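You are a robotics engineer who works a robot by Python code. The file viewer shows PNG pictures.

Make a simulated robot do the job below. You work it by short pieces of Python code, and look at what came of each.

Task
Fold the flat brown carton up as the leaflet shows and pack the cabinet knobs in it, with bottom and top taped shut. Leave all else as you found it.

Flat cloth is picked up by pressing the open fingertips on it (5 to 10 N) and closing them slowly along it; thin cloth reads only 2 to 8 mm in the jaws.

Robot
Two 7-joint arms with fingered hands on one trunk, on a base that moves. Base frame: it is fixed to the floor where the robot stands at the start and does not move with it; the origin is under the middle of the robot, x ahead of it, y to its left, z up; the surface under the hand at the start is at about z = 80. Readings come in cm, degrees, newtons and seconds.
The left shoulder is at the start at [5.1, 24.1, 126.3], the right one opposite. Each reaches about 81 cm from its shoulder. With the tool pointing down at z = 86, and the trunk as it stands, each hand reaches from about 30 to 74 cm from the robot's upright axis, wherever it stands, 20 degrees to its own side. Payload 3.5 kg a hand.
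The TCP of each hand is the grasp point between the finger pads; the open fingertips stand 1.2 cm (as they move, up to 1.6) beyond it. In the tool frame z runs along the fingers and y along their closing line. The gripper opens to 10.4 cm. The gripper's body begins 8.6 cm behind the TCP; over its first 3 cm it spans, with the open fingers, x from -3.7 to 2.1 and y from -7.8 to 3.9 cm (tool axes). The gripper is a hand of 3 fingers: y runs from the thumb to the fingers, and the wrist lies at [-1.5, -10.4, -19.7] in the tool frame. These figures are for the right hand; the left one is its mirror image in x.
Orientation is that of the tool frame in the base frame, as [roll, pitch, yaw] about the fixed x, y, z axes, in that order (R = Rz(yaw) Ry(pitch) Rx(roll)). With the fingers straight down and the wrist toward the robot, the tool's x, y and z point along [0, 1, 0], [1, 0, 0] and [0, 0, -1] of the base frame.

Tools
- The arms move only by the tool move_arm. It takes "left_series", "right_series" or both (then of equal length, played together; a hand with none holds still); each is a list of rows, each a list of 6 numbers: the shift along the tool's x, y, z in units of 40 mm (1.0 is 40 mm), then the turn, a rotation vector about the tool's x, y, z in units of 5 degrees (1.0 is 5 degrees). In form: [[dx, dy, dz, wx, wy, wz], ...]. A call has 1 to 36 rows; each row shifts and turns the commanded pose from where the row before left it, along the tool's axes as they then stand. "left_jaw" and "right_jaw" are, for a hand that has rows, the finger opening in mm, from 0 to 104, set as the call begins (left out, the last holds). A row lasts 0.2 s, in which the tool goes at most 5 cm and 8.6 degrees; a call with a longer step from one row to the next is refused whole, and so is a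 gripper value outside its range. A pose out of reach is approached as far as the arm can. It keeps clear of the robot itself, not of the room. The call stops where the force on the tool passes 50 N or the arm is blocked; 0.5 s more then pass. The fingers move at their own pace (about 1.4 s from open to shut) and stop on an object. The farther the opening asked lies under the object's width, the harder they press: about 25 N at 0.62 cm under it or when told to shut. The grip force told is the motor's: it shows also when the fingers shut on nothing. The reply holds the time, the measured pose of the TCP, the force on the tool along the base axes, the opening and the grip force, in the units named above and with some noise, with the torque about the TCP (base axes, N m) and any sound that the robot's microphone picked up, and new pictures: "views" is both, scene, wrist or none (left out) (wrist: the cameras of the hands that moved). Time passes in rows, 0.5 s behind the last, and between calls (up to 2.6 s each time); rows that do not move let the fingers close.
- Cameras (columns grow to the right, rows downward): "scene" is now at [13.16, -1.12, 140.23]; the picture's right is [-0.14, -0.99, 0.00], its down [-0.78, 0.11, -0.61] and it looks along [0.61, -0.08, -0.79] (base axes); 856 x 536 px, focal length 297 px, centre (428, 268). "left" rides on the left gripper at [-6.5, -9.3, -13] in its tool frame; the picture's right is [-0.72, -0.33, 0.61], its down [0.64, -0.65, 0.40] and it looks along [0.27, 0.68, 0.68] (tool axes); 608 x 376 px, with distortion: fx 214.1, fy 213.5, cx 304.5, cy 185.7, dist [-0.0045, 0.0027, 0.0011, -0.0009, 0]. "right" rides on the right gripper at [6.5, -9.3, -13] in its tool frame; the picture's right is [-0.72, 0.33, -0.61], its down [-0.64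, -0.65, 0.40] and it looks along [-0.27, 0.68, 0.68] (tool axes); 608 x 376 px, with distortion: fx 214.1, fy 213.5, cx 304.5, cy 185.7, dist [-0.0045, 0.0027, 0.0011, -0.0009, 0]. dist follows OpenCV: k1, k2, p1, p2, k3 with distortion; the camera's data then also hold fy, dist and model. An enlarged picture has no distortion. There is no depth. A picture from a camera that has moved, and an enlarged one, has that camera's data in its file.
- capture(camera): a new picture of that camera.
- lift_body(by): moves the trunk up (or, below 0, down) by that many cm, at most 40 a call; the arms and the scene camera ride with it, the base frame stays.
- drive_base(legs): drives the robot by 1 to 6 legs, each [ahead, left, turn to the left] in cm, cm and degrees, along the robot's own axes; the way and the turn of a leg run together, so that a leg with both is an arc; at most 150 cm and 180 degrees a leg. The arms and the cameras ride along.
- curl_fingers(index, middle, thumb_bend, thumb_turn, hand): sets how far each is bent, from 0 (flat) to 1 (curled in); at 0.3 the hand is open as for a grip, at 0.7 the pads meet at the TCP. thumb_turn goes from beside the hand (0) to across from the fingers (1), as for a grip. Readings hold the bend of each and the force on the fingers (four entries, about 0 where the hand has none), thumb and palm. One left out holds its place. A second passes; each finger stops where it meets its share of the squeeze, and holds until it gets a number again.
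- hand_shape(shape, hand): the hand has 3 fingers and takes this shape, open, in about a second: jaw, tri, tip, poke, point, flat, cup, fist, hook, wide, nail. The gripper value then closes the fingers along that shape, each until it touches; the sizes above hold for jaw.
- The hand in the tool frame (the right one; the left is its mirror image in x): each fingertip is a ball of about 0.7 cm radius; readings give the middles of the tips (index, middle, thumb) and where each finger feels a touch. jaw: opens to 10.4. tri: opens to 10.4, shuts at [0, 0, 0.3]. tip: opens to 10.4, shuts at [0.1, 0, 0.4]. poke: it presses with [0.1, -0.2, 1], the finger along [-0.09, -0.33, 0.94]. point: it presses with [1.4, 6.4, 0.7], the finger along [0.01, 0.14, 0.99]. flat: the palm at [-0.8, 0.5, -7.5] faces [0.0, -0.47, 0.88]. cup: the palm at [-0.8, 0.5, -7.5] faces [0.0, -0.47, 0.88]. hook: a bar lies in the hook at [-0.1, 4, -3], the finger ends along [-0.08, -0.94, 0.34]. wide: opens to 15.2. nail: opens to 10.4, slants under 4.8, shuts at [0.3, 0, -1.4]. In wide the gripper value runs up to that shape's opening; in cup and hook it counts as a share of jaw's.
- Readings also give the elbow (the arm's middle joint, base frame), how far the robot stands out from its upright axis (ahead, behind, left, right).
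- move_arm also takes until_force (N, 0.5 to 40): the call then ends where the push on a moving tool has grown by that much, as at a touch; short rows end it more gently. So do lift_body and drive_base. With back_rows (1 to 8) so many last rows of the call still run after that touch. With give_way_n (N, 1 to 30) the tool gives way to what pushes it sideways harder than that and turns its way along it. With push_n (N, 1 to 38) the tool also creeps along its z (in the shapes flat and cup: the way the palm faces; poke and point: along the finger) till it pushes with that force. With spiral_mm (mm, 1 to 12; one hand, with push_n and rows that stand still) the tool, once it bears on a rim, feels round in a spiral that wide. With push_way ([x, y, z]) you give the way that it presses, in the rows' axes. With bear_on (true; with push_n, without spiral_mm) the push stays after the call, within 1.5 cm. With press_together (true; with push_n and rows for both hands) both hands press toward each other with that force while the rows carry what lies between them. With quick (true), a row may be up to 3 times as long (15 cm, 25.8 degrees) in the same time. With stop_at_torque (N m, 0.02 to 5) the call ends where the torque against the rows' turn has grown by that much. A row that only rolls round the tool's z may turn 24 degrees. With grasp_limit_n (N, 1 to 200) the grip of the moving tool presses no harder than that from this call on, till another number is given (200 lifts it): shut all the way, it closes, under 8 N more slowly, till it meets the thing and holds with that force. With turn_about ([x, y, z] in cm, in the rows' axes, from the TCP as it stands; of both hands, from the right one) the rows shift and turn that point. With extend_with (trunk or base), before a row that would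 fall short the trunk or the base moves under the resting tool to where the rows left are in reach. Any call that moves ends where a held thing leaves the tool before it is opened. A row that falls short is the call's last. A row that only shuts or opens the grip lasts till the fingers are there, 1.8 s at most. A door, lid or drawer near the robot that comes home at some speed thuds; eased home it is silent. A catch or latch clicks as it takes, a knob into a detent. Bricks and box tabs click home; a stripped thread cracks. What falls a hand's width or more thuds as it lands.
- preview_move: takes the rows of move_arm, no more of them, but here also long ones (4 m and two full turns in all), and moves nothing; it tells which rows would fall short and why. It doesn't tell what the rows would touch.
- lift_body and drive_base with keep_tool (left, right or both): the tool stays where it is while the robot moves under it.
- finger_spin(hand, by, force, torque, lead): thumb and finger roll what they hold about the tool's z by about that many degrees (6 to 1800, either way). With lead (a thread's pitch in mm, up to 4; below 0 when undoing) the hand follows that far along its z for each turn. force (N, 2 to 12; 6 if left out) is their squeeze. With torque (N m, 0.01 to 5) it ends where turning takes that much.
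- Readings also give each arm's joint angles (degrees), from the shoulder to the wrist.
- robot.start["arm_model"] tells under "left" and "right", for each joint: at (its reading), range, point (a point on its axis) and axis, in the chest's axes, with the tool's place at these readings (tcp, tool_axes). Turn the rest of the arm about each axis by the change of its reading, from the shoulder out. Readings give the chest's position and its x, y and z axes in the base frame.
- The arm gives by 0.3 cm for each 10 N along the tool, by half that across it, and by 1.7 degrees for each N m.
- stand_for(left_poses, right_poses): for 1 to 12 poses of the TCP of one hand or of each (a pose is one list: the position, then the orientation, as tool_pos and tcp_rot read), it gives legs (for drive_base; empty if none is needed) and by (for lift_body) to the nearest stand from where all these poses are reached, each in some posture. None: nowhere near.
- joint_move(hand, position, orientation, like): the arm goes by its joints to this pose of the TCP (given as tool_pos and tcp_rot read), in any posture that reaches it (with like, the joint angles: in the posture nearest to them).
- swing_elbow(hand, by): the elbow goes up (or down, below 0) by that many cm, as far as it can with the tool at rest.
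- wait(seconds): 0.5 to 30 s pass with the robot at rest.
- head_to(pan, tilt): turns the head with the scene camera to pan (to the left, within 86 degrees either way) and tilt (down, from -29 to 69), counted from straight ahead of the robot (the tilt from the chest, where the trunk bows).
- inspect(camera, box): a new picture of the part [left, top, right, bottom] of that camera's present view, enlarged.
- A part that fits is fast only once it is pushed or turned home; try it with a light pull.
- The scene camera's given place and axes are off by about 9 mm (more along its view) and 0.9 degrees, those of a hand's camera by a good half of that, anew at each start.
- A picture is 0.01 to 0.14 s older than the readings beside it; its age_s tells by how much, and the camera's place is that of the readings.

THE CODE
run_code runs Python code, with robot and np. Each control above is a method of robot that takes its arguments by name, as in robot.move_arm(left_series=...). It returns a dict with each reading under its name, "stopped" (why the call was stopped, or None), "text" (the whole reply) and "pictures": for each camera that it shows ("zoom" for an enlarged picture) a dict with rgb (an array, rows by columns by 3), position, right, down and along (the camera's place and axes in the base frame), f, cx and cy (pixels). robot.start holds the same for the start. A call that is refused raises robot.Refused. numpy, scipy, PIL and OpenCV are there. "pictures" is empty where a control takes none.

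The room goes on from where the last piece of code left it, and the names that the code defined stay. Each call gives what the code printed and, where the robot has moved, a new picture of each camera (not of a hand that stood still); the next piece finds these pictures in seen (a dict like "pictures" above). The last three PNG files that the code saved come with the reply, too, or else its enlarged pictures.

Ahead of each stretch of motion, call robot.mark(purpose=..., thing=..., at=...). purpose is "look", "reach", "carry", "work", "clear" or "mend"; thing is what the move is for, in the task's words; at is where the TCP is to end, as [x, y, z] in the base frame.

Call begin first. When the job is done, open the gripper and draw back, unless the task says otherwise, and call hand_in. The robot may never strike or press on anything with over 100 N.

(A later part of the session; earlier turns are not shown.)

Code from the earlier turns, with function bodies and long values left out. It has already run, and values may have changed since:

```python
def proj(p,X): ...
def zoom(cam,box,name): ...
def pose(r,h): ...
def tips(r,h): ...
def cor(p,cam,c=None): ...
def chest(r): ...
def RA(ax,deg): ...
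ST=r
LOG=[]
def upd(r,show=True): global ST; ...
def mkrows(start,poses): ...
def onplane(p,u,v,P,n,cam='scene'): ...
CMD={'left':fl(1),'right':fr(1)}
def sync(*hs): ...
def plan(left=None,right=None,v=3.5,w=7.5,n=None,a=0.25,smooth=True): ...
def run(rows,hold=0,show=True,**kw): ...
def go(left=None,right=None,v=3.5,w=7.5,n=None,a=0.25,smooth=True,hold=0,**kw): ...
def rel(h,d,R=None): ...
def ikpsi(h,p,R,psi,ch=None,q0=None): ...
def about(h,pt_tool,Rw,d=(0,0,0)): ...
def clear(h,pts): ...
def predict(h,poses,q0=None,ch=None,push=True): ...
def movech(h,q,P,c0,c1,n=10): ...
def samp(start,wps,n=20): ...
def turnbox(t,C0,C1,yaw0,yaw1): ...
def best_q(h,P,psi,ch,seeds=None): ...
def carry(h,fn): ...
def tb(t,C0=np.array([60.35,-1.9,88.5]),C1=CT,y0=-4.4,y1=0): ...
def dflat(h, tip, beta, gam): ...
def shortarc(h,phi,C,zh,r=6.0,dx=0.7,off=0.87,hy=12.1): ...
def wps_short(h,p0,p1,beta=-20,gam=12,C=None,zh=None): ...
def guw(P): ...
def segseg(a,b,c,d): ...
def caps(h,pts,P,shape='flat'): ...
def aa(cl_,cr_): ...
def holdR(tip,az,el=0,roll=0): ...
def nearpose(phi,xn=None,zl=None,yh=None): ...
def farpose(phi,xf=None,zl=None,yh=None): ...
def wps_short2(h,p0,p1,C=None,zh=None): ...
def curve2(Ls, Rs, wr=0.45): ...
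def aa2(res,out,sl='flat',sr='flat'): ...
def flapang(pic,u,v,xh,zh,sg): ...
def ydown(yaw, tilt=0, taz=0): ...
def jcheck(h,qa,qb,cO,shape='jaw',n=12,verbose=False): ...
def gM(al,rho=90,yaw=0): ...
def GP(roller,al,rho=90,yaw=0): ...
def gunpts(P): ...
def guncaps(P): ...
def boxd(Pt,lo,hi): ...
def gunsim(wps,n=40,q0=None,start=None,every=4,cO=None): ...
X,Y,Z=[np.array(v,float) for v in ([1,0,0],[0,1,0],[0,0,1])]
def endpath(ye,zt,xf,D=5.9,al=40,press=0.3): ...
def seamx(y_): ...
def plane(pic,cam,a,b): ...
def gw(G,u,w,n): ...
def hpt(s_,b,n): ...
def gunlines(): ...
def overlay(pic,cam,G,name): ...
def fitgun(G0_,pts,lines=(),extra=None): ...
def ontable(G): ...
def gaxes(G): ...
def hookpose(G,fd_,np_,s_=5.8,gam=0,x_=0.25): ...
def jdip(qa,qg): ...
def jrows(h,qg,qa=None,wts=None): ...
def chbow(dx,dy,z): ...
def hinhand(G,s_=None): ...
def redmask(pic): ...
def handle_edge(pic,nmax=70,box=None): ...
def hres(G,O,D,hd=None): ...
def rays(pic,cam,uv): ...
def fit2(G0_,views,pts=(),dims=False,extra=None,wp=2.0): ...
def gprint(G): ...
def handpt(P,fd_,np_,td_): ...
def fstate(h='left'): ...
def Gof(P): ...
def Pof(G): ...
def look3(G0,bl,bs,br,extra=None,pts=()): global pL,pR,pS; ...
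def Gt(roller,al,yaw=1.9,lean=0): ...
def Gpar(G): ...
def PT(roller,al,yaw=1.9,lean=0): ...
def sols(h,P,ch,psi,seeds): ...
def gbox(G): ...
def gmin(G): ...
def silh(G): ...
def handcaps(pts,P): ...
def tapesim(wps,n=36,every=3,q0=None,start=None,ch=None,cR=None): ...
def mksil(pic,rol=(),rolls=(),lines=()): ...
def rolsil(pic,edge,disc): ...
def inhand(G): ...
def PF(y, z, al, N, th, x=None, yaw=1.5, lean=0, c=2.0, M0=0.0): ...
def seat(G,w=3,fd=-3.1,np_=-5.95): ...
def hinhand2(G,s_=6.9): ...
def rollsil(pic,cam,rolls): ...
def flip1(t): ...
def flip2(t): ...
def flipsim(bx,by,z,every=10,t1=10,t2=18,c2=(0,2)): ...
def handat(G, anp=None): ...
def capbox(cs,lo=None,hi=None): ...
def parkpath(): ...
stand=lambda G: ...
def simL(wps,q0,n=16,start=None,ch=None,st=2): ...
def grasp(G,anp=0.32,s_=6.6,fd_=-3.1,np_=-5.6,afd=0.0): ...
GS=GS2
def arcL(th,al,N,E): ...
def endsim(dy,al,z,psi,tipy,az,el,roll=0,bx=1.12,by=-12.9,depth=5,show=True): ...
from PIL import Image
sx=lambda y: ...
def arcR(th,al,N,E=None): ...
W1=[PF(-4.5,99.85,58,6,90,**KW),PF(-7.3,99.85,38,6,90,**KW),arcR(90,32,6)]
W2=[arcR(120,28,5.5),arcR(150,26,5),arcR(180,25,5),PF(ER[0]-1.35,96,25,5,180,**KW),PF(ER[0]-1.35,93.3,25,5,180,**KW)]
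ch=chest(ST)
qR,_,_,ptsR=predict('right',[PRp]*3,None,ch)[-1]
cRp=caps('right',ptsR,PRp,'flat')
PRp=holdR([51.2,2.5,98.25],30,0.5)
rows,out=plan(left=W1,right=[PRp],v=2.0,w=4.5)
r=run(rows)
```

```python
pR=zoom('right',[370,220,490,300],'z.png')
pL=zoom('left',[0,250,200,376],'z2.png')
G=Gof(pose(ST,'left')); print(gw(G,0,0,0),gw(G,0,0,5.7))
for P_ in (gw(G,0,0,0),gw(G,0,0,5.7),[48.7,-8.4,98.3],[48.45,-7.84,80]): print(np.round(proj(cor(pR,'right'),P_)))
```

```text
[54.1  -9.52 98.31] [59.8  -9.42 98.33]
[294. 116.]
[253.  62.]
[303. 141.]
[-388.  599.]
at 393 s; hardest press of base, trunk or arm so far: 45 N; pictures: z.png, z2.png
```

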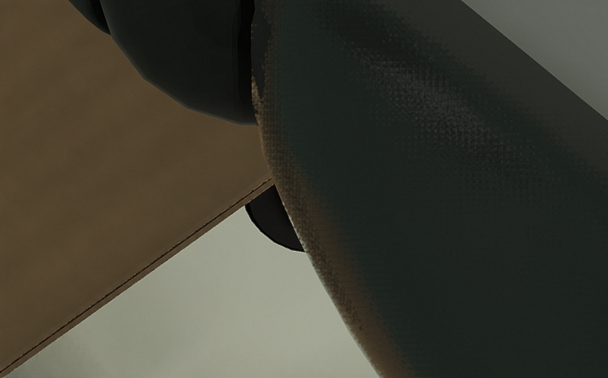

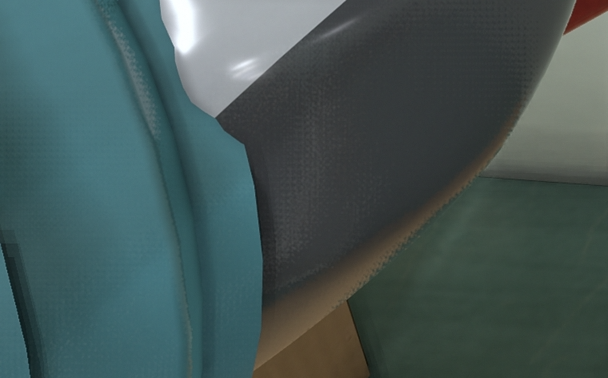

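```python
pts_=np.array([(246,205),(252,222),(270,242),(290,250),(305,251)],float)
W_=np.array([onplane(pR,u,v,[54.6,0,0],X,'right') for u,v in pts_]); print(np.round(W_,2))
from scipy.optimize import least_squares
s=least_squares(lambda c:np.hypot(W_[:,1]-c[0],W_[:,2]-c[1])-1.22,[-10,97.5]); print(s.x,s.fun)
for u,v in ((0,375),(272,180),(246,205)): print(np.round(onplane(pR,u,v,[48.6,0,0],X,'right'),2), np.round(onplane(pR,u,v,[54.6,0,0],X,'right'),2))
print(pR['position'])
fstate()
for L in LOG[-6:]: print(L['time'],L['left_bend'],L['left_fingertips'],L['left_touch'])
```

```text
[[ 54.6  -10.65  96.05]
 [ 54.6  -11.02  95.88]
 [ 54.6  -11.59  95.88]
 [ 54.6  -11.96  96.1 ]
 [ 54.6  -12.16  96.35]]
[-11.23  97.09] [-0.03  0.    0.04  0.01 -0.04]
[48.6  -8.69 90.81] [ 54.6  -10.62  88.42]
[48.6  -8.61 97.42] [ 54.6  -10.52  96.9 ]
[48.6  -8.71 96.75] [ 54.6  -10.65  96.05]
[27.46 -2.38 98.87]
bend [0.96, 0.98, 0.91, 0.02] fd [-3.2 -3.3 -0.1] np [-4.1 -4.5 -7.9] x [-0.44  0.99 -7.36] ff [14.7, 12.7, 0.0, 0.1, 13.3, 9.6]
  touch fd,np,x [[-3.2, -4.6, -0.65], [-3.3, -4.8, 0.86], [-4.5, -5.8, -4.14]]
381.0 [0.96, 0.99, 0.88, 0.02] [[-0.48, -0.94, -5.15], [1.1, -0.79, -5.52], [-7.49, 3.48, -6.99]] [[-0.6, -0.84, -5.52], [0.9, -0.59, -5.9], [-3.97, -1.36, -7.16]]
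382.6 [0.96, 0.99, 0.89, 0.02] [[-0.48, -0.94, -5.15], [1.0, -0.79, -5.48], [-7.61, 3.4, -7.07]] [[-0.61, -0.8, -5.44], [0.94, -0.64, -5.85], [-3.95, -1.27, -7.12]]
386.8 [0.96, 0.99, 0.89, 0.05] [[-0.37, -0.98, -5.09], [1.03, -0.72, -5.55], [-7.61, 3.42, -6.82]] [[-0.57, -0.84, -5.38], [0.94, -0.65, -5.9], [-4.05, -1.43, -7.07]]
387.7 [0.96, 0.99, 0.89, 0.05] [[-0.37, -0.98, -5.09], [1.03, -0.72, -5.55], [-7.61, 3.42, -6.82]] [[-0.56, -0.86, -5.44], [0.92, -0.71, -5.87], [-3.96, -1.39, -7.08]]
389.0 [0.96, 0.99, 0.89, 0.05] [[-0.37, -0.98, -5.09], [1.03, -0.72, -5.55], [-7.61, 3.42, -6.82]] [[-0.64, -0.85, -5.32], [0.88, -0.72, -5.89], [-3.98, -1.49, -7.11]]
392.7 [0.96, 0.98, 0.91, 0.02] [[-0.44, -0.9, -5.14], [0.99, -0.78, -5.52], [-7.36, 3.61, -7.0]] [[-0.65, -0.68, -5.59], [0.86, -0.59, -5.8], [-4.14, -1.29, -7.22]]
at 393 s; hardest press of base, trunk or arm so far: 45 N; pictures: none, as the robot has not moved
```

```python
Pm=pose(ST,'left'); rol=np.array([57.3,-10.95,97.3]); rt=Pm[1].T@(rol-Pm[0]); print('roller in tool',rt)
Pa=about('left',rt,RA(X,9),d=(0,0.5,0.6)); print(Gpar(Gof(Pa)))
Pb=(Pa[0]+np.array([0,2.0,0]),Pa[1])
ps=samp(CMD['left'],[Pa],4)+samp(Pa,[Pb],13)
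rows={'left':mkrows(CMD['left'],ps)}
tapesim([Pa,Pb,(Pb[0]+np.array([0,-1,-5]),Pb[1])],n=12,every=3)
```

```text
roller in tool [23.29  0.47 -9.04]
(array([57.3 , -8.82, 99.47]), np.float64(26.4), np.float64(0.6), np.float64(-0.1))
2 [57.3  -9.27 98.49] 30.1 [ 79  -8 -88  73   1 -62 127] psi 76 elb [ 35.   4. 116.] wr [ 42. -23. 115.] aa 6.5 fore hand leaf 10.2 
5 [57.3  -7.85 99.47] 26.4 [ 80  -7 -88  74   3 -63 124] psi 78 elb [ 35.   5. 116.] wr [ 42. -23. 115.] aa 6.8 fore hand leaf 9.8 
8 [57.3  -6.89 98.53] 26.4 [ 79  -6 -89  76   2 -63 125] psi 78 elb [ 35.   5. 116.] wr [ 42. -22. 114.] aa 6.2 fore hand leaf 9.4 
11 [57.3  -7.82 94.47] 26.4 [ 75  -8 -92  69  -3 -60 129] psi 77 elb [ 34.   4. 114.] wr [ 42. -22. 110.] aa 3.2 fore hand leaf 5.8
at 393 s; hardest press of base, trunk or arm so far: 45 N; pictures: none, as the robot has not moved
```

```python
Pa=about('left',rt,RA(X,13),d=(0,0.5,0.5))
Pb=(Pa[0]+np.array([0,2.0,0]),Pa[1])
ps=samp(CMD['left'],[Pa],4)+samp(Pa,[Pb],13)
rows={'left':mkrows(CMD['left'],ps)}
robot.mark(purpose='work',thing='tape tail on the right end wall',at=[float(x) for x in np.round(Pb[0],1)])
r=run(rows,until_force=2.5)
print(Gpar(Gof(pose(ST,'left'))), pose(ST,'left')[0]+pose(ST,'left')[1]@rt)
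pR=zoom('right',[370,220,490,300],'z.png')
```

```text
t 395.8 stopped: stopped in row 6 (left hand): the force on the tool changed by as much as was asked; the commanded pose now lies on the row's line, as far along as the tool got
  L [60.26, -34.17, 105.3] [150.3, 37.0, 87.1] F [-0.1, -1.2, -4.6] M [-0.75, -0.21, 0.07] gap 6.88 grip 32.9 ff [14.9, 20.6, 0.0, 0.0, 20.2, 10.2] 
     q [78.7, -12.3, -89.7, 66.9, 2.6, -62.4, 122.8] elb [34.02, 1.9, 116.09]
  R [43.61, -0.52, 92.84] [149.2, -0.3, 120.4] F [0.9, 1.1, 6.4] M [0.18, -0.3, 0.02] gap 9.59 grip 0.2 ff [3.1, 3.1, 0.0, 0.0, 0.0, 0.1] 
     q [40.9, 9.2, -78.8, 107.7, -20.1, -65.4, 62.8] elb [24.38, -38.66, 100.37]
  chest [4.52, -12.91, 124.72] [0.9953, 0.0038, -0.0966] out [60.9, 24.0, 30.3, 32.0] base [1.12, -12.91, 0.0]
  >> left_touch: [[-0.46, -0.87, -5.41], [0.93, -0.88, -5.96], [-4.11, -1.29, -7.11]]
  >> right_touch: [[1.2, 9.03, -1.72], [-1.11, 10.03, -1.17], -]
  >> left joints allow a turn about the tool's z of: [120.0, -30.0]
  >> hardest press of base, trunk or arm so far: 45 N
  >> stops so far: 1
  >> stopped in row 6 (left hand): the force on the tool changed by as much as was asked; the commanded pose now lies on the row's line, as far along as the tool got
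(array([57.19, -9.32, 99.07]), np.float64(23.6), np.float64(0.9), np.float64(-0.3)) [ 57.38 -10.53  97.74]
at 396 s; hardest press of base, trunk or arm so far: 45 N; pictures: scene, right, left, z.png
```

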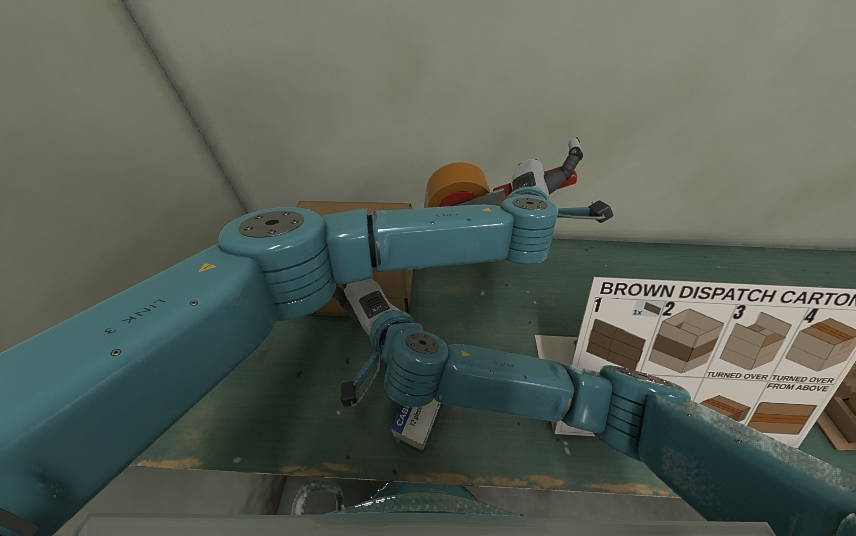

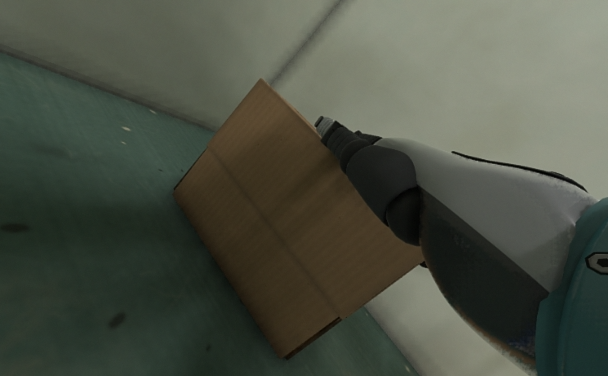

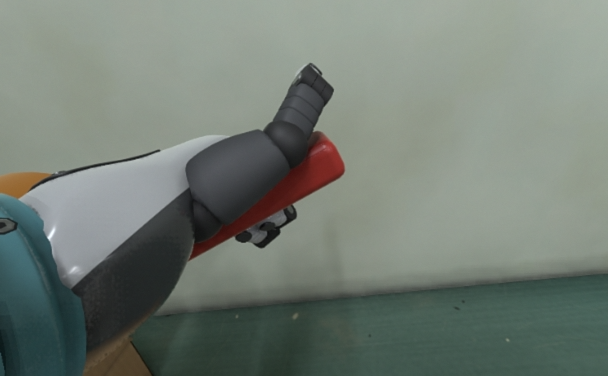

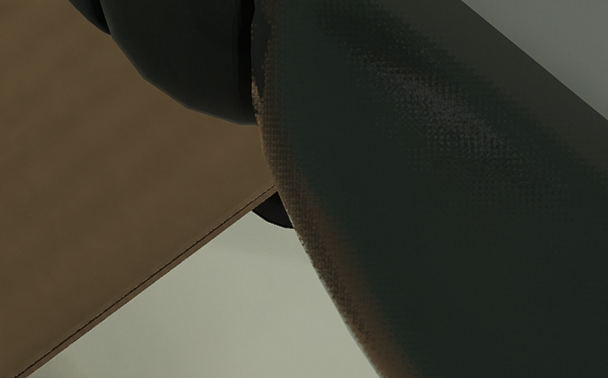

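```python
r=upd(robot.move_arm(right_series=[[0]*6]*3,push_n=11,bear_on=True)); sync()
pw=[float(x) for x in CMD['left'][1].T@np.array([0,1.,0])]
r=run({'left':[[0]*6]*3},push_n=5.5,push_way=pw)
print(Gpar(Gof(pose(ST,'left'))), pose(ST,'left')[0]+pose(ST,'left')[1]@rt)
```

```text
t 396.9 stopped: None
  L [60.2, -34.05, 105.35] [150.4, 36.7, 87.2] F [0.9, -1.9, -3.4] M [-0.73, -0.15, 0.0] gap 6.87 grip 32.8 ff [15.0, 20.6, 0.1, 0.0, 20.0, 10.5] 
     q [78.8, -12.2, -89.7, 67.0, 2.9, -62.6, 122.5] elb [34.02, 1.9, 116.09]
  R [43.56, -0.51, 92.29] [149.2, -0.4, 120.4] F [0.6, 0.2, 5.9] M [0.22, -0.38, -0.01] gap 9.59 grip 0.0 ff [1.8, 4.6, 0.1, 0.1, 0.0, 0.0] 
     q [40.5, 9.2, -78.9, 107.2, -20.7, -64.7, 63.2] elb [24.31, -39.04, 100.08]
  chest [4.51, -12.93, 124.72] [0.9953, 0.0037, -0.0965] out [60.8, 24.0, 30.3, 32.0] base [1.12, -12.91, 0.0]
  >> left_mean force: [0.02, -1.73, -4.11]
  >> left_touch: [[-0.52, -0.82, -5.42], [0.91, -0.81, -5.96], [-4.15, -1.35, -7.2]]
  >> right_mean force: [-0.34, 0.19, 5.52]
  >> right_touch: [[1.11, 9.3, -2.06], [-1.11, 8.79, -2.31], -]
  >> right joints allow a turn about the tool's z of: [40.0, -50.0]
  >> hardest press of base, trunk or arm so far: 45 N
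  >> stops so far: 1
t 398.0 stopped: None
  L [60.25, -34.01, 105.33] [150.6, 36.8, 87.3] F [-0.2, -1.4, -5.4] M [-0.78, -0.14, 0.01] gap 6.87 grip 32.4 ff [14.6, 20.3, 0.0, 0.0, 19.9, 9.8] 
     q [78.7, -11.8, -89.5, 67.4, 2.9, -62.6, 122.5] elb [33.9, 2.16, 116.25]
  R [43.66, -0.53, 92.05] [149.0, -0.2, 120.3] F [0.3, -1.1, 5.1] M [0.26, -0.34, -0.02] gap 0.02 grip 0.1 ff [3.9, 1.2, 0.0, 0.0, 0.1, 0.0] 
     q [40.1, 9.3, -79.0, 106.6, -21.2, -64.1, 63.5] elb [24.12, -39.12, 99.93]
  chest [4.53, -12.93, 124.71] [0.9953, 0.0037, -0.0967] out [60.9, 24.0, 30.2, 32.0] base [1.12, -12.91, 0.0]
  >> left_mean force: [0.05, -2.31, -3.91]
  >> left_touch: [[-0.49, -0.75, -5.48], [0.86, -0.75, -5.87], [-4.14, -1.26, -7.09]]
  >> right_mean force: [0.06, 0.06, 7.39]
  >> right_touch: [[1.2, 9.54, -2.35], [-1.11, 10.39, -1.77], -]
  >> left joints allow a turn about the tool's z of: [120.0, -30.0]
  >> hardest press of base, trunk or arm so far: 45 N
  >> stops so far: 1
(array([57.14, -9.14, 99.2 ]), np.float64(23.4), np.float64(0.9), np.float64(-0.1)) [ 57.33 -10.35  97.87]
at 398 s; hardest press of base, trunk or arm so far: 45 N; pictures: scene, right
```

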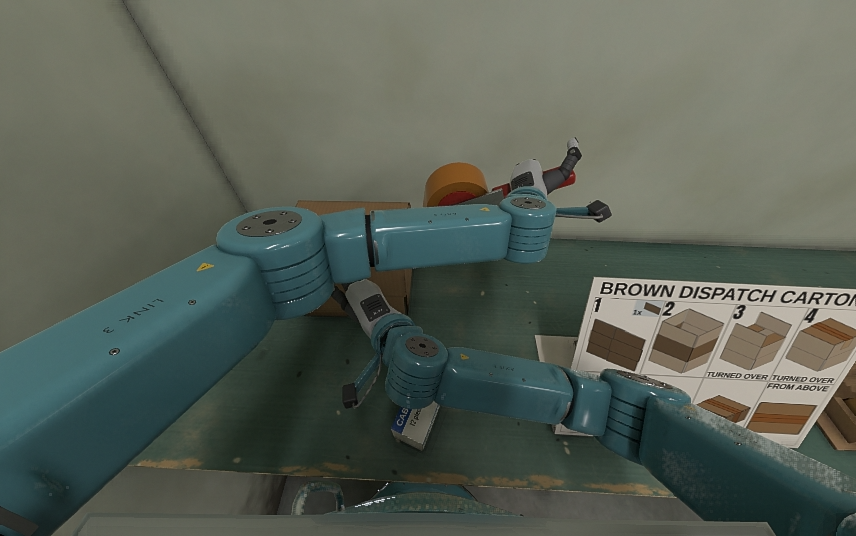

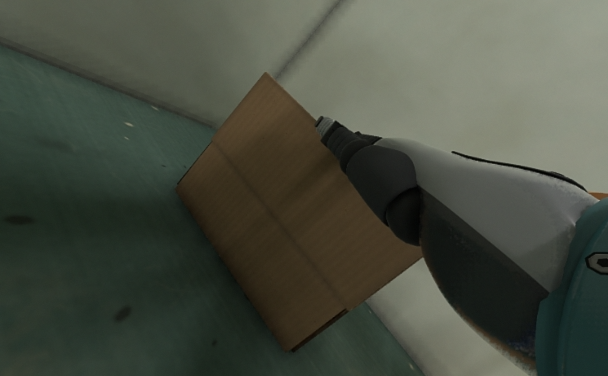

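```python
pC=zoom('scene',[270,180,450,330],'z.png')
print(np.round(tips(ST,'right'),2))
for L in LOG[-6:]: print(L['time'],np.round(tips(L,'right')[:2],2).tolist(),L['right_finger forces'][:2],L['right_bend'])
```

```text
[[49.16  3.98 99.35]
 [51.07  2.62 99.54]
 [43.75  4.24 99.07]]
387.7 [[49.16, 3.87, 99.53], [51.28, 2.42, 99.47]] [0.5, 1.8] [0.0, 0.0, 0.32, 0.0]
389.0 [[49.12, 3.94, 99.47], [51.29, 2.53, 99.44]] [1.6, 3.2] [0.0, 0.0, 0.32, 0.0]
392.7 [[49.03, 4.0, 99.47], [51.15, 2.6, 99.52]] [5.2, 5.2] [0.0, 0.0, 0.32, 0.0]
395.8 [[49.02, 3.98, 99.43], [51.08, 2.56, 99.42]] [3.1, 3.1] [0.03, 0.03, 0.32, 0.0]
396.9 [[49.1, 3.95, 99.21], [51.16, 2.64, 99.3]] [1.8, 4.6] [0.0, 0.0, 0.32, 0.0]
398.0 [[49.16, 3.98, 99.35], [51.07, 2.62, 99.54]] [3.9, 1.2] [0.0, 0.0, 0.32, 0.0]
at 398 s; hardest press of base, trunk or arm so far: 45 N; pictures: z.png
```

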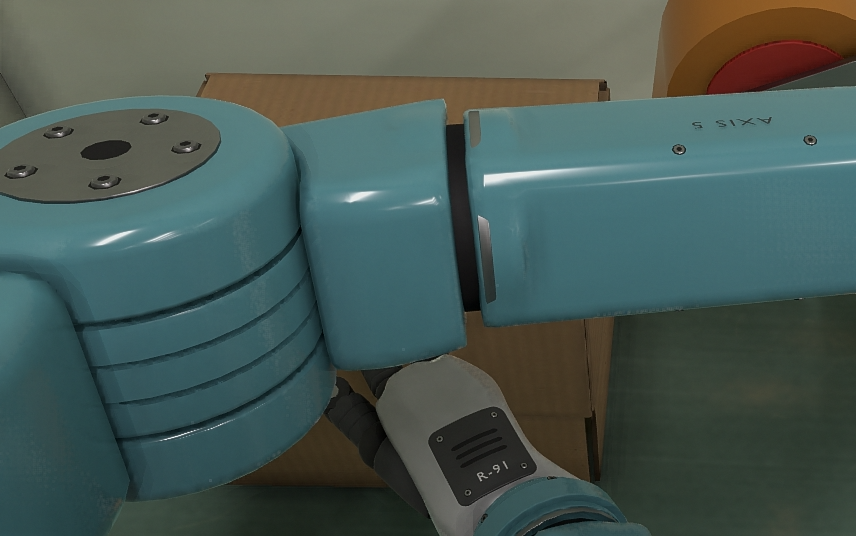

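```python
r=upd(robot.move_arm(right_series=[[0]*6]*6,push_n=14,bear_on=True),False); sync('right'); print(r['right_ft_force'],r['right_finger forces'],r['right_tool_pos'],r['left_ft_force'])
Pb=rel('left',[0,0,-1.0]); rows={'left':[[0]*6]*3+mkrows(CMD['left'],samp(CMD['left'],[Pb],4))}
r=run(rows,push_n=6,push_way=pw)
print(Gpar(Gof(pose(ST,'left'))), pose(ST,'left')[0]+pose(ST,'left')[1]@rt)
pC=zoom('scene',[270,180,450,330],'z.png')
```

```text
[0.8, 0.0, 15.9] [9.1, 6.5, 0.0, 0.1, 0.0, 0.0] [43.67, -0.46, 91.68] [-0.7, -2.6, -4.8]
t 401.7 stopped: None
  L [60.1, -33.05, 104.33] [150.4, 36.8, 87.1] F [-0.4, -2.6, -3.4] M [-0.71, -0.19, 0.05] gap 7.03 grip 24.0 ff [12.9, 13.2, 0.0, 0.1, 15.4, 6.4] 
     q [77.5, -10.1, -89.9, 69.1, 1.5, -62.6, 123.1] elb [34.01, 3.24, 115.31]
  R [43.67, -0.41, 92.25] [147.4, -0.4, 120.4] F [0.2, -0.2, 15.5] M [0.63, -0.93, -0.07] gap 9.6 grip 0.1 ff [10.0, 6.0, 0.0, 0.1, 0.0, 0.1] 
     q [39.3, 9.3, -79.0, 106.2, -23.7, -62.7, 64.5] elb [23.71, -39.23, 99.56]
  chest [4.46, -12.94, 124.72] [0.9954, 0.0037, -0.096] out [61.0, 24.0, 30.1, 32.0] base [1.12, -12.91, 0.0]
  >> left_touch: [[-0.48, -0.86, -5.48], [0.88, -0.71, -5.73], [-4.18, -1.19, -7.19]]
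  >> right_touch: [[1.19, 9.28, -2.0], [-1.08, 10.29, -1.4], -]
  >> left joints allow a turn about the tool's z of: [120.0, -40.0]
  >> heard: rip
  >> hardest press of base, trunk or arm so far: 45 N
  >> stops so far: 1
(array([57.05, -8.18, 98.19]), np.float64(23.4), np.float64(0.9), np.float64(-0.2)) [57.24 -9.39 96.86]
at 402 s; hardest press of base, trunk or arm so far: 45 N; pictures: scene, right, left, z.png
```

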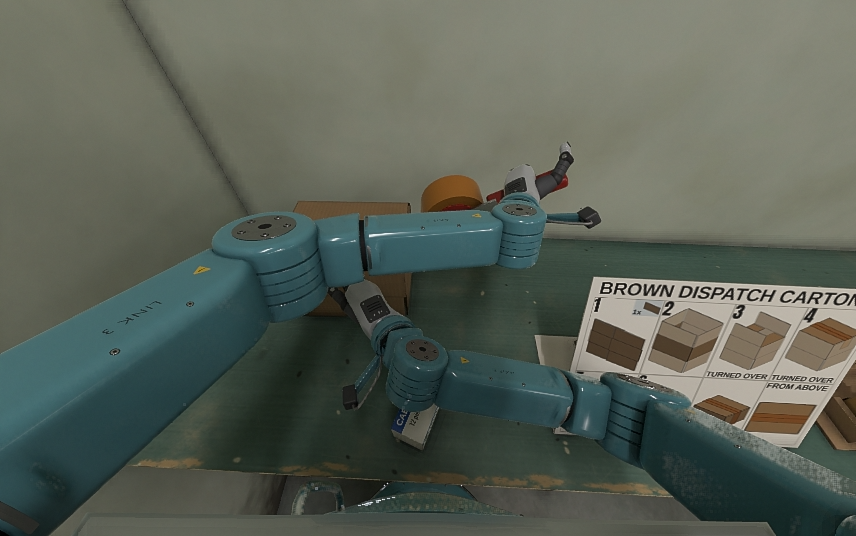

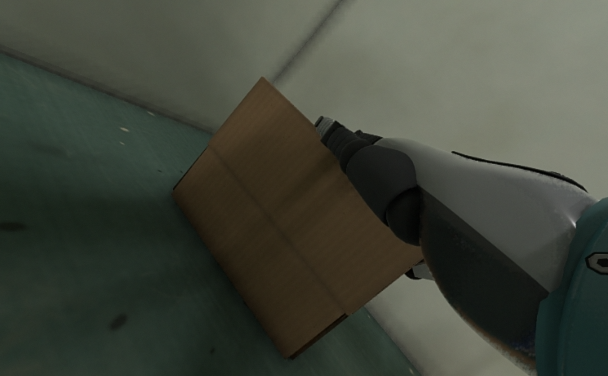

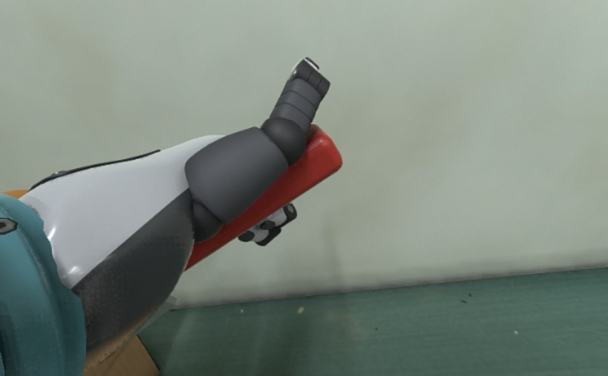

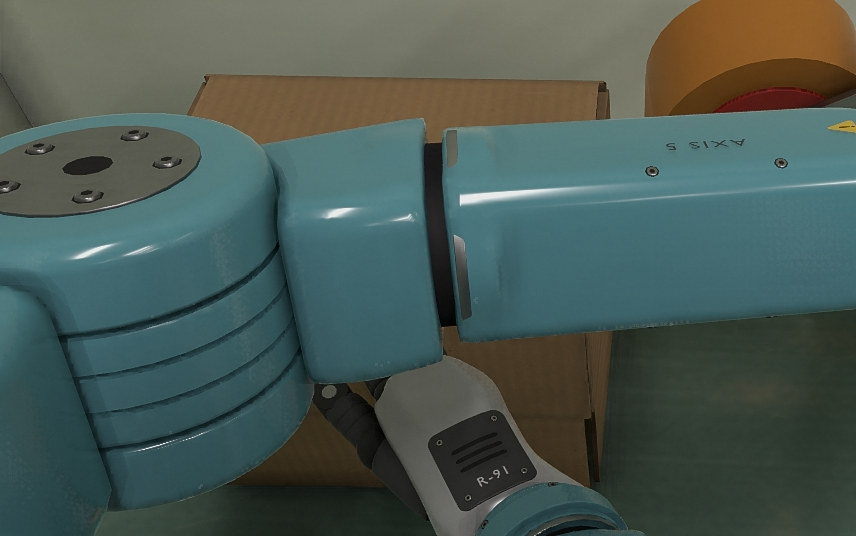

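```python
pR=zoom('right',[370,230,490,310],'z.png')
pL=zoom('left',[150,60,390,300],'z2.png')
fstate()
```

```text
bend [0.96, 0.98, 0.9, 0.01] fd [-3.2 -3.3 -0.2] np [-4.1 -4.4 -8. ] x [-0.46  1.02 -7.53] ff [12.9, 13.2, 0.0, 0.1, 15.4, 6.4]
  touch fd,np,x [[-3.3, -4.4, -0.48], [-3.3, -4.7, 0.88], [-4.4, -5.8, -4.18]]
at 402 s; hardest press of base, trunk or arm so far: 45 N; pictures: z.png, z2.png
```

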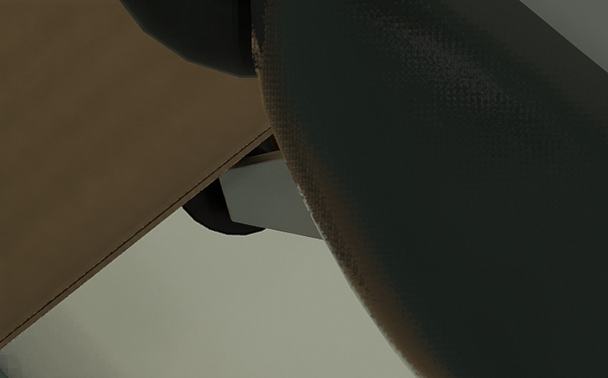

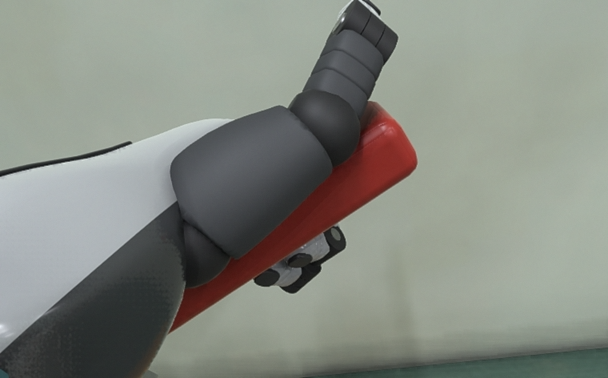

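```python
def rolfit(pR,pts_,x=54.6):
    W_=np.array([onplane(pR,u,v,[x,0,0],X,'right') for u,v in pts_])
    s=least_squares(lambda c:np.hypot(W_[:,1]-c[0],W_[:,2]-c[1])-1.22,[W_[:,1].mean()+.5,W_[:,2].mean()+.7]); return s.x,np.abs(s.fun).max()
print(rolfit(pR,[(181,206),(200,224),(235,235),(266,229)]))
a=onplane(pR,232,221,[54.3,0,0],X,'right'); b=onplane(pR,322,239,[54.3,0,0],X,'right'); print(a,b,np.degrees(np.arctan2(b[2]-a[2],a[1]-b[1])))
a=onplane(pR,219,176,[54.3,0,0],X,'right'); print(a)
for u,v in ((0,348),(272,133)): print(np.round(onplane(pR,u,v,[48.6,0,0],X,'right'),2))
```

```text
(array([-10.69,  95.63]), np.float64(0.021358994599150805))
[ 54.3  -11.26  95.11] [ 54.3  -12.66  96.33] 41.10796572865442
[ 54.3  -10.34  95.62]
[48.6  -8.57 90.76]
[48.6  -8.52 97.49]
at 402 s; hardest press of base, trunk or arm so far: 45 N; pictures: none, as the robot has not moved
```

```python
Pm=pose(ST,'left'); rol=np.array([57.3,-10.3,95.7]); rt=Pm[1].T@(rol-Pm[0]); print(rt)
for da in (0,6,10,14):
    Pa=about('left',rt,RA(X,da),d=(0,0,-2.5)); print('da',da); tapesim([Pa],n=6,every=6)
```

```text
[23.25 -0.16 -7.7 ]
da 0
5 [57.05 -8.18 95.69] 23.4 [ 75 -11 -92  67  -1 -61 125] psi 77 elb [ 34.   3. 114.] wr [ 42. -24. 111.] aa 4.4 fore hand leaf 5.0 
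da 6
5 [57.05 -8.45 95.9 ] 17.4 [ 75 -15 -94  60   0 -60 122] psi 79 elb [ 33.   1. 114.] wr [ 42. -25. 109.] aa 3.7 fore hand leaf 2.3 
da 10
5 [57.05 -8.64 96.02] 13.4 [ 74 -18 -96  54   1 -59 119] psi 80 elb [ 32.  -1. 114.] wr [ 42. -27. 108.] aa 3.0 fore wr leaf 1.0 
da 14
5 [57.05 -8.84 96.13] 9.4 [ 73 -22 -98  48   2 -58 117] psi 80 elb [ 31.  -3. 114.] wr [ 42. -28. 107.] aa 2.1 fore wr leaf 0.5
at 402 s; hardest press of base, trunk or arm so far: 45 N; pictures: none, as the robot has not moved
```

```python
Pa=about('left',rt,RA(X,8),d=(0,0,-0.3)); Pb=(Pa[0]+np.array([0,0,-1.8]),Pa[1])
ps=samp(CMD['left'],[Pa],3)+samp(Pa,[Pb],5)
pw=[float(x) for x in CMD['left'][1].T@RA(X,-8)@np.array([0,1.,0])]
pw2=[float(x) for x in Pa[1].T@np.array([0,1.,0])]; print(pw,pw2)
r=run({'left':mkrows(CMD['left'],ps)},push_n=4.5,push_way=pw2)
print(Gpar(Gof(pose(ST,'left'))), pose(ST,'left')[0]+pose(ST,'left')[1]@rt)
pR=zoom('right',[340,240,480,334],'z.png')
```

```text
[0.8752912087837109, 0.19402088217656072, -0.4429686186462636] [0.8752912087837109, 0.19402088217656072, -0.4429686186462636]
t 403.6 stopped: None
  L [60.24, -33.74, 99.19] [150.9, 28.8, 87.3] F [0.8, -5.2, -3.6] M [-0.71, -0.21, 0.18] gap 6.95 grip 30.7 ff [14.8, 18.8, 0.0, 0.0, 21.0, 7.8] 
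     q [74.1, -15.5, -93.6, 58.8, 0.0, -60.3, 119.2] elb [32.83, 0.21, 113.98]
  R [43.53, -0.33, 92.17] [147.7, -0.2, 120.7] F [-0.1, 2.4, 13.6] M [0.41, -0.84, 0.09] gap 9.6 grip 0.0 ff [8.4, 5.3, 0.0, 0.0, 0.0, 0.0] 
     q [39.4, 9.3, -79.1, 106.3, -23.2, -62.7, 64.1] elb [23.89, -38.92, 99.68]
  chest [4.45, -12.97, 124.72] [0.9954, 0.0037, -0.096] out [60.8, 24.0, 30.5, 32.0] base [1.12, -12.91, 0.0]
  >> left_touch: [[-0.48, -0.78, -5.48], [0.88, -0.99, -5.75], [-4.38, -1.08, -7.14]]
  >> right_touch: [[1.24, 9.29, -2.1], [-1.1, 10.36, -1.44], -]
  >> left joints allow a turn about the tool's z of: [110.0, -20.0]
  >> hardest press of base, trunk or arm so far: 45 N
  >> stops so far: 1
(array([57.21, -8.25, 96.58]), np.float64(15.4), np.float64(0.7), np.float64(-0.3)) [ 57.47 -10.01  93.82]
at 404 s; hardest press of base, trunk or arm so far: 45 N; pictures: scene, left, z.png
```

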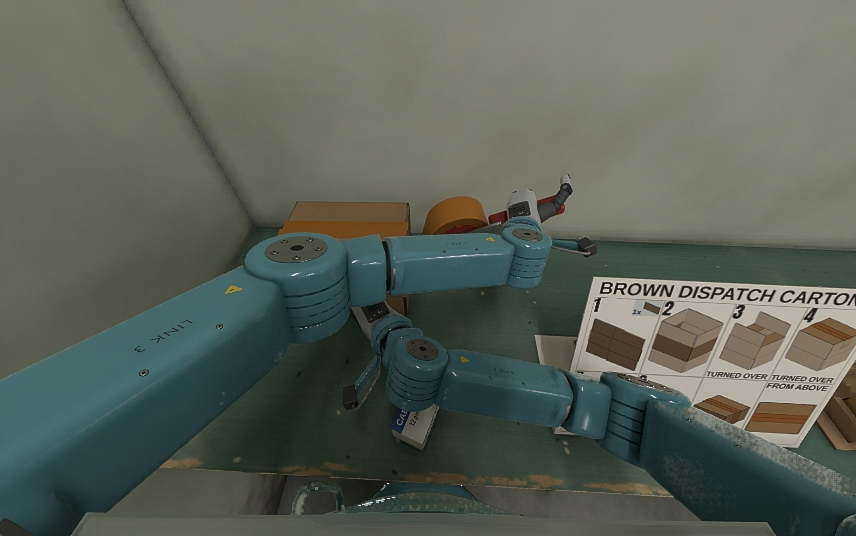

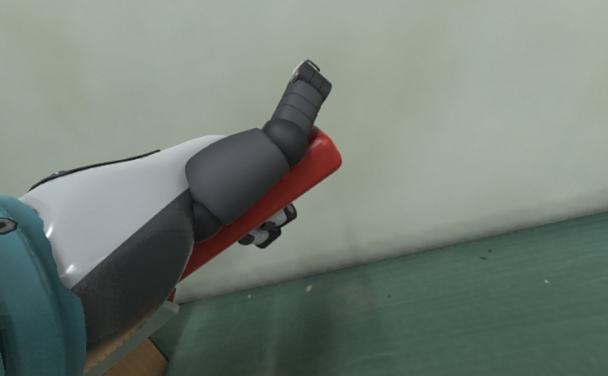

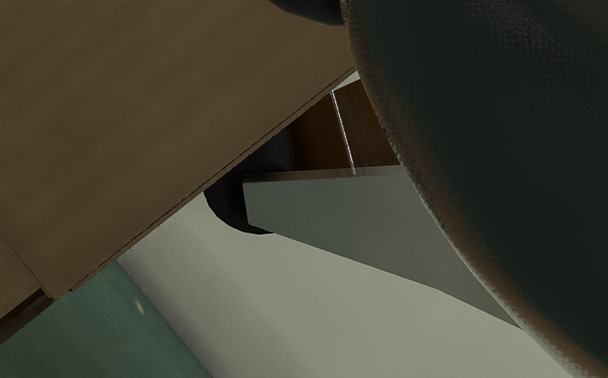

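```python
print(rolfit(pR,[(204,192),(212,213),(232,229),(258,234)]))
a=onplane(pR,248,224,[54.3,0,0],X,'right'); b=onplane(pR,440,292,[54.3,0,0],X,'right'); print(a,b,np.degrees(np.arctan2(b[2]-a[2],a[1]-b[1])))
print(onplane(pR,355,174,[54.5,0,0],X,'right'),onplane(pR,333,92,[59.5,0,0],X,'right'))
pC=zoom('scene',[330,180,500,320],'z2.png')
```

```text
(array([-10.94,  92.6 ]), np.float64(0.02347987182987099))
[ 54.3  -11.5   92.02] [ 54.3  -15.44  94.68] 34.14171439401365
[ 54.5  -12.16  95.15] [ 59.5  -11.78  95.86]
at 404 s; hardest press of base, trunk or arm so far: 45 N; pictures: z2.png
```

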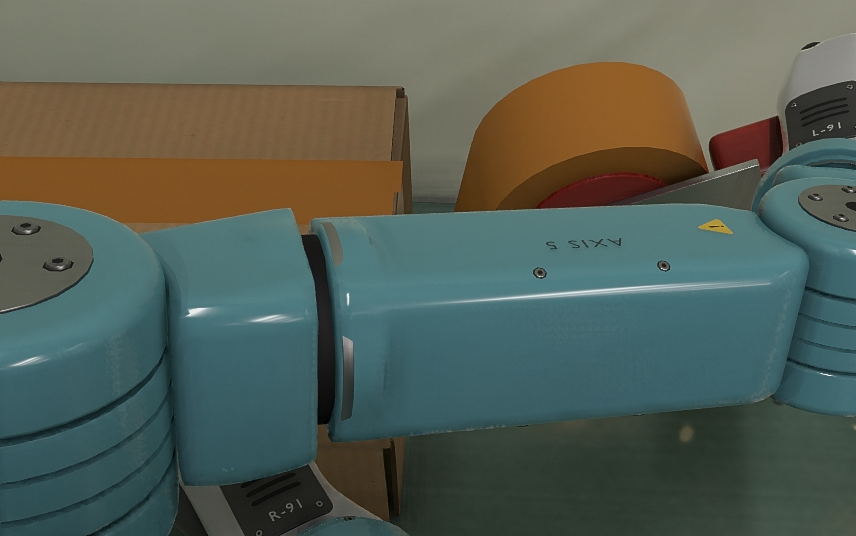

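```python
Pm=pose(ST,'left'); rol=np.array([57.3,-10.5,92.8]); rt=Pm[1].T@(rol-Pm[0]); print(rt)
Pa=about('left',rt,RA(X,-12),d=(0,-1.5,0)); Pb=about('left',rt,RA(X,-35),d=(0,-4.5,2.0)); Pc=about('left',rt,RA(X,-58),d=(0,-6,11))
tapesim([Pa,Pb,Pc],n=18,every=2)
```

```text
[23.3  -0.84 -6.78]
1 [57.21 -8.65 96.2 ] 22.8 [ 75 -12 -91  65  -1 -61 124] psi 76 elb [ 33.   2. 114.] wr [ 42. -24. 111.] aa 4.6 fore hand leaf 5.0 
3 [57.21 -9.25 95.99] 30.1 [ 75  -9 -88  71  -3 -60 128] psi 74 elb [ 34.   4. 114.] wr [ 42. -23. 113.] aa 5.4 fore hand leaf 8.0 
5 [57.21 -9.79 95.97] 37.2 [ 75  -5 -85  76  -4 -60 132] psi 72 elb [ 34.   6. 114.] wr [ 42. -21. 114.] aa 6.1 fore hand leaf 11.1 
7 [ 57.21 -10.35  96.17] 44.3 [ 74  -2 -81  81  -6 -60 136] psi 70 elb [ 35.   7. 114.] wr [ 42. -20. 116.] aa 7.0 fore hand leaf 14.2 
9 [ 57.21 -11.06  96.78] 51.2 [ 74   1 -78  86  -7 -59 140] psi 67 elb [ 35.   9. 114.] wr [ 42. -18. 117.] aa 7.9 fore hand leaf 16.9 
11 [ 57.21 -11.43  98.15] 56.7 [ 74   4 -75  90  -7 -59 142] psi 66 elb [ 35.  10. 114.] wr [ 42. -16. 119.] aa 9.2 fore hand leaf 19.3 
13 [ 57.21 -11.73  99.78] 62.3 [ 74   6 -72  94  -6 -59 145] psi 64 elb [ 35.  12. 114.] wr [ 42. -14. 121.] aa 10.7 fore hand leaf 21.9 
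15 [ 57.21 -11.95 101.69] 67.8 [ 74   9 -68  97  -5 -58 147] psi 63 elb [ 35.  13. 115.] wr [ 42. -13. 123.] aa 11.9 plate2 fing leaf 24.6 
17 [ 57.21 -12.11 103.89] 73.4 [ 75  11 -64 100  -3 -58 149] psi 61 elb [ 35.  14. 115.] wr [ 42. -11. 125.] aa 12.6 plate2 fing leaf 26.0
at 404 s; hardest press of base, trunk or arm so far: 45 N; pictures: none, as the robot has not moved
```

```python
robot.mark(purpose='work',thing='part the tape',at=[float(x) for x in np.round(Pc[0],1)])
r=go(left=[Pa,Pb,Pc],v=3,w=5.5)
pC=zoom('scene',[360,190,460,330],'z.png')
```

```text
t 407.7 stopped: None
  L [60.22, -23.62, 126.71] [119.3, 85.3, 57.2] F [0.4, -0.4, -4.4] M [-0.46, -0.21, 0.01] gap 6.96 grip 31.8 ff [16.1, 16.4, 0.0, 0.0, 14.8, 16.5] 
     q [75.9, 11.0, -65.7, 99.6, -3.0, -58.1, 149.3] elb [35.14, 14.27, 115.71]
  R [43.56, -0.31, 92.17] [147.7, -0.3, 120.7] F [-0.4, 1.5, 14.7] M [0.49, -0.85, 0.06] gap 0.0 grip 0.0 ff [9.7, 4.7, 0.0, 0.0, 0.0, 0.0] 
     q [39.4, 9.4, -79.0, 106.3, -23.2, -62.7, 64.2] elb [23.59, -39.1, 99.85]
  chest [4.47, -12.91, 124.7] [0.9954, 0.0037, -0.0962] out [60.8, 24.0, 33.4, 32.0] base [1.12, -12.91, 0.0]
  >> left_touch: [[-0.54, -0.94, -5.54], [1.04, -0.92, -5.87], [-4.08, -1.4, -7.11]]
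  >> right_touch: [[1.18, 9.46, -2.16], [-1.09, 10.32, -1.5], -]
  >> left joints allow a turn about the tool's z of: [60.0, -120.0]
  >> heard: snap
  >> hardest press of base, trunk or arm so far: 45 N
  >> stops so far: 1
at 408 s; hardest press of base, trunk or arm so far: 45 N; pictures: scene, right, left, z.png
```

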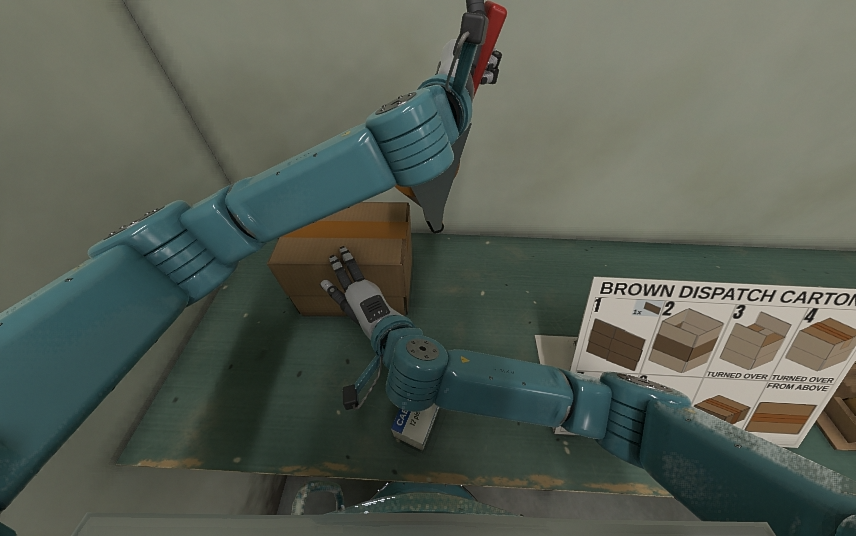

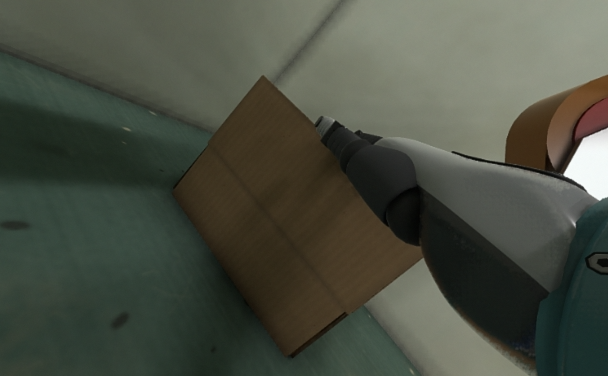

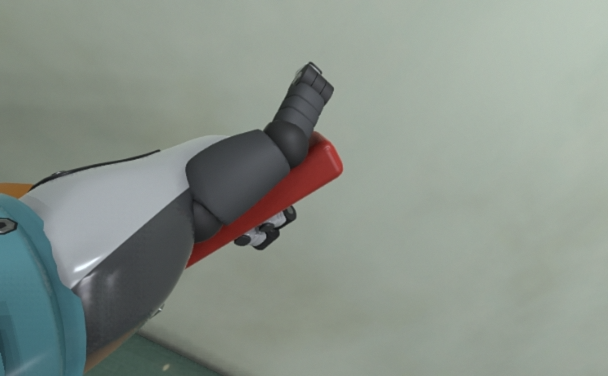

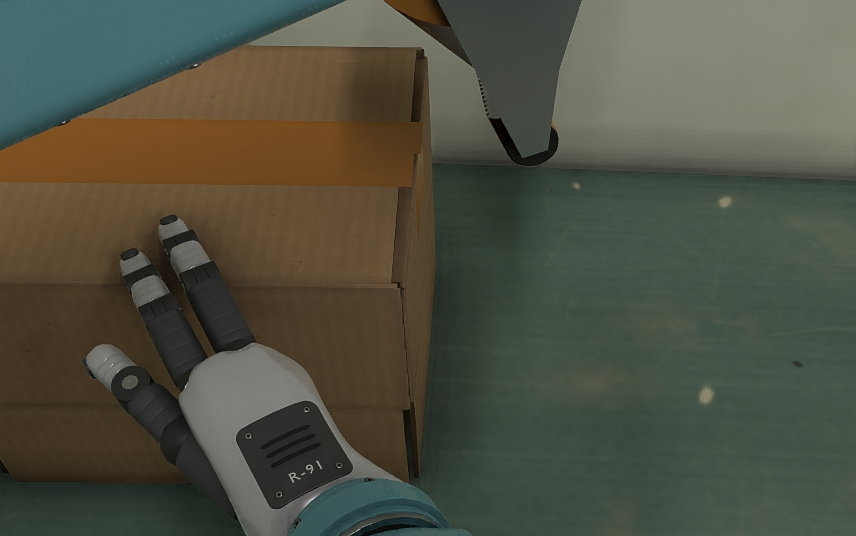

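```python
pC=zoom('scene',[390,205,430,275],'z.png')
im=Image.fromarray(np.asarray(pC['rgb']).astype('uint8')).crop((340,0,520,536)).resize((900,1072),Image.LANCZOS)
from PIL import ImageEnhance
ImageEnhance.Brightness(ImageEnhance.Color(im).enhance(1.6)).enhance(1.6).save('z2.png')
```

```text
at 408 s; hardest press of base, trunk or arm so far: 45 N; pictures: z.png, z2.png
```

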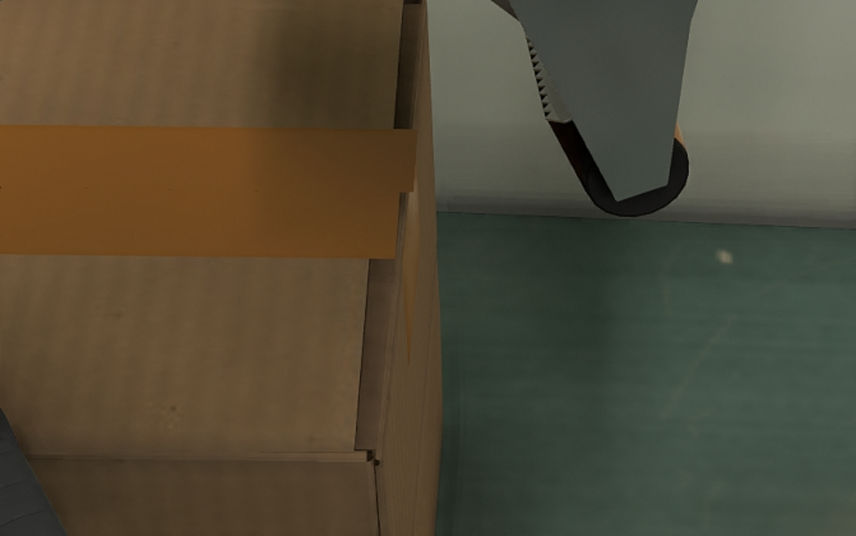

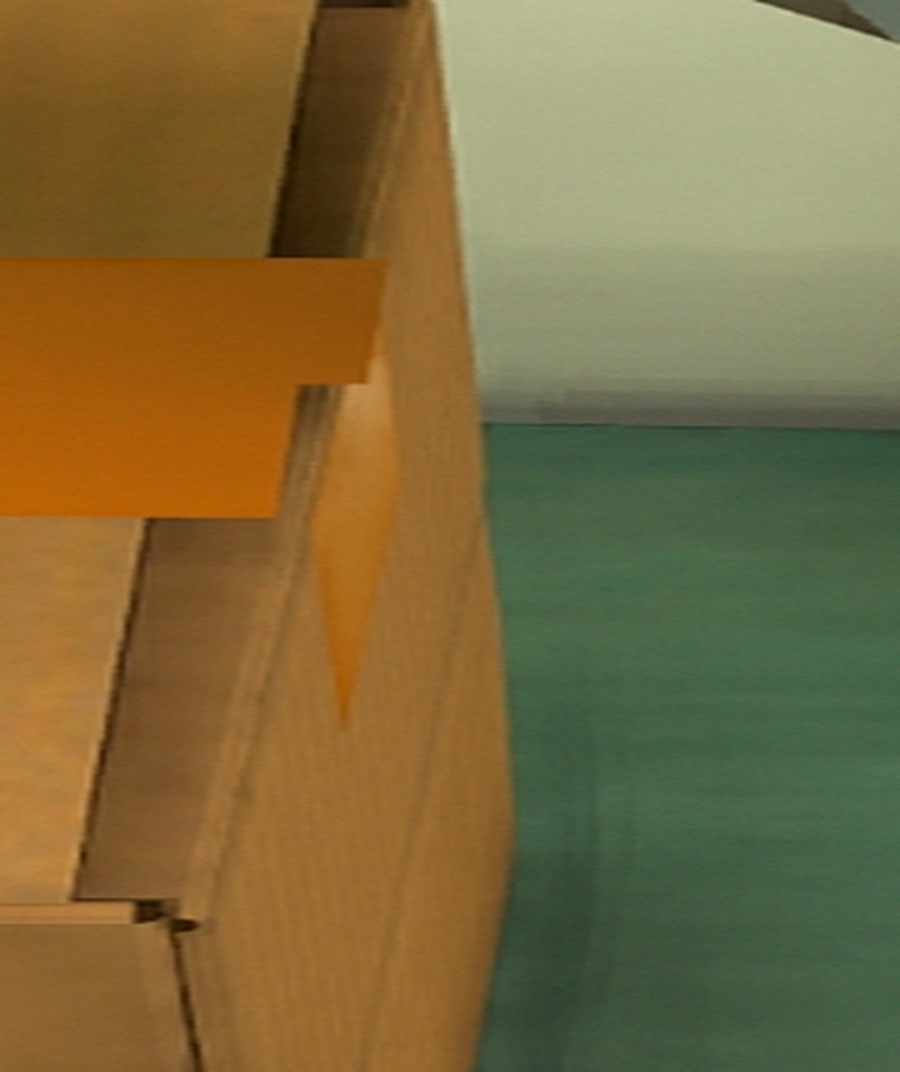

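```python
print(GS,Gpar(GS))
```

```text
(array([67.65,  4.85, 81.24]), array([[-0.06, -0.06,  1.  ],
       [ 0.7 ,  0.71,  0.09],
       [-0.71,  0.7 , -0.  ]])) (array([70.64,  5.11, 81.24]), np.float64(135.5), np.float64(5.0), np.float64(0.1))
at 408 s; hardest press of base, trunk or arm so far: 45 N; pictures: none, as the robot has not moved
```

```python
pS=zoom('scene',[300,0,660,240],'zs.png'); pL=zoom('left',[130,90,390,330],'zl.png'); pR=zoom('right',[430,40,608,230],'zr.png')
G0_=Gof(pose(ST,'left'))
for p,c in ((pS,'scene'),(pL,'left'),(pR,'right')): overlay(p,c,G0_,'z'+c[0]+'.png')
```

```text
at 408 s; hardest press of base, trunk or arm so far: 45 N; pictures: zs.png, zl.png, zr.png
```

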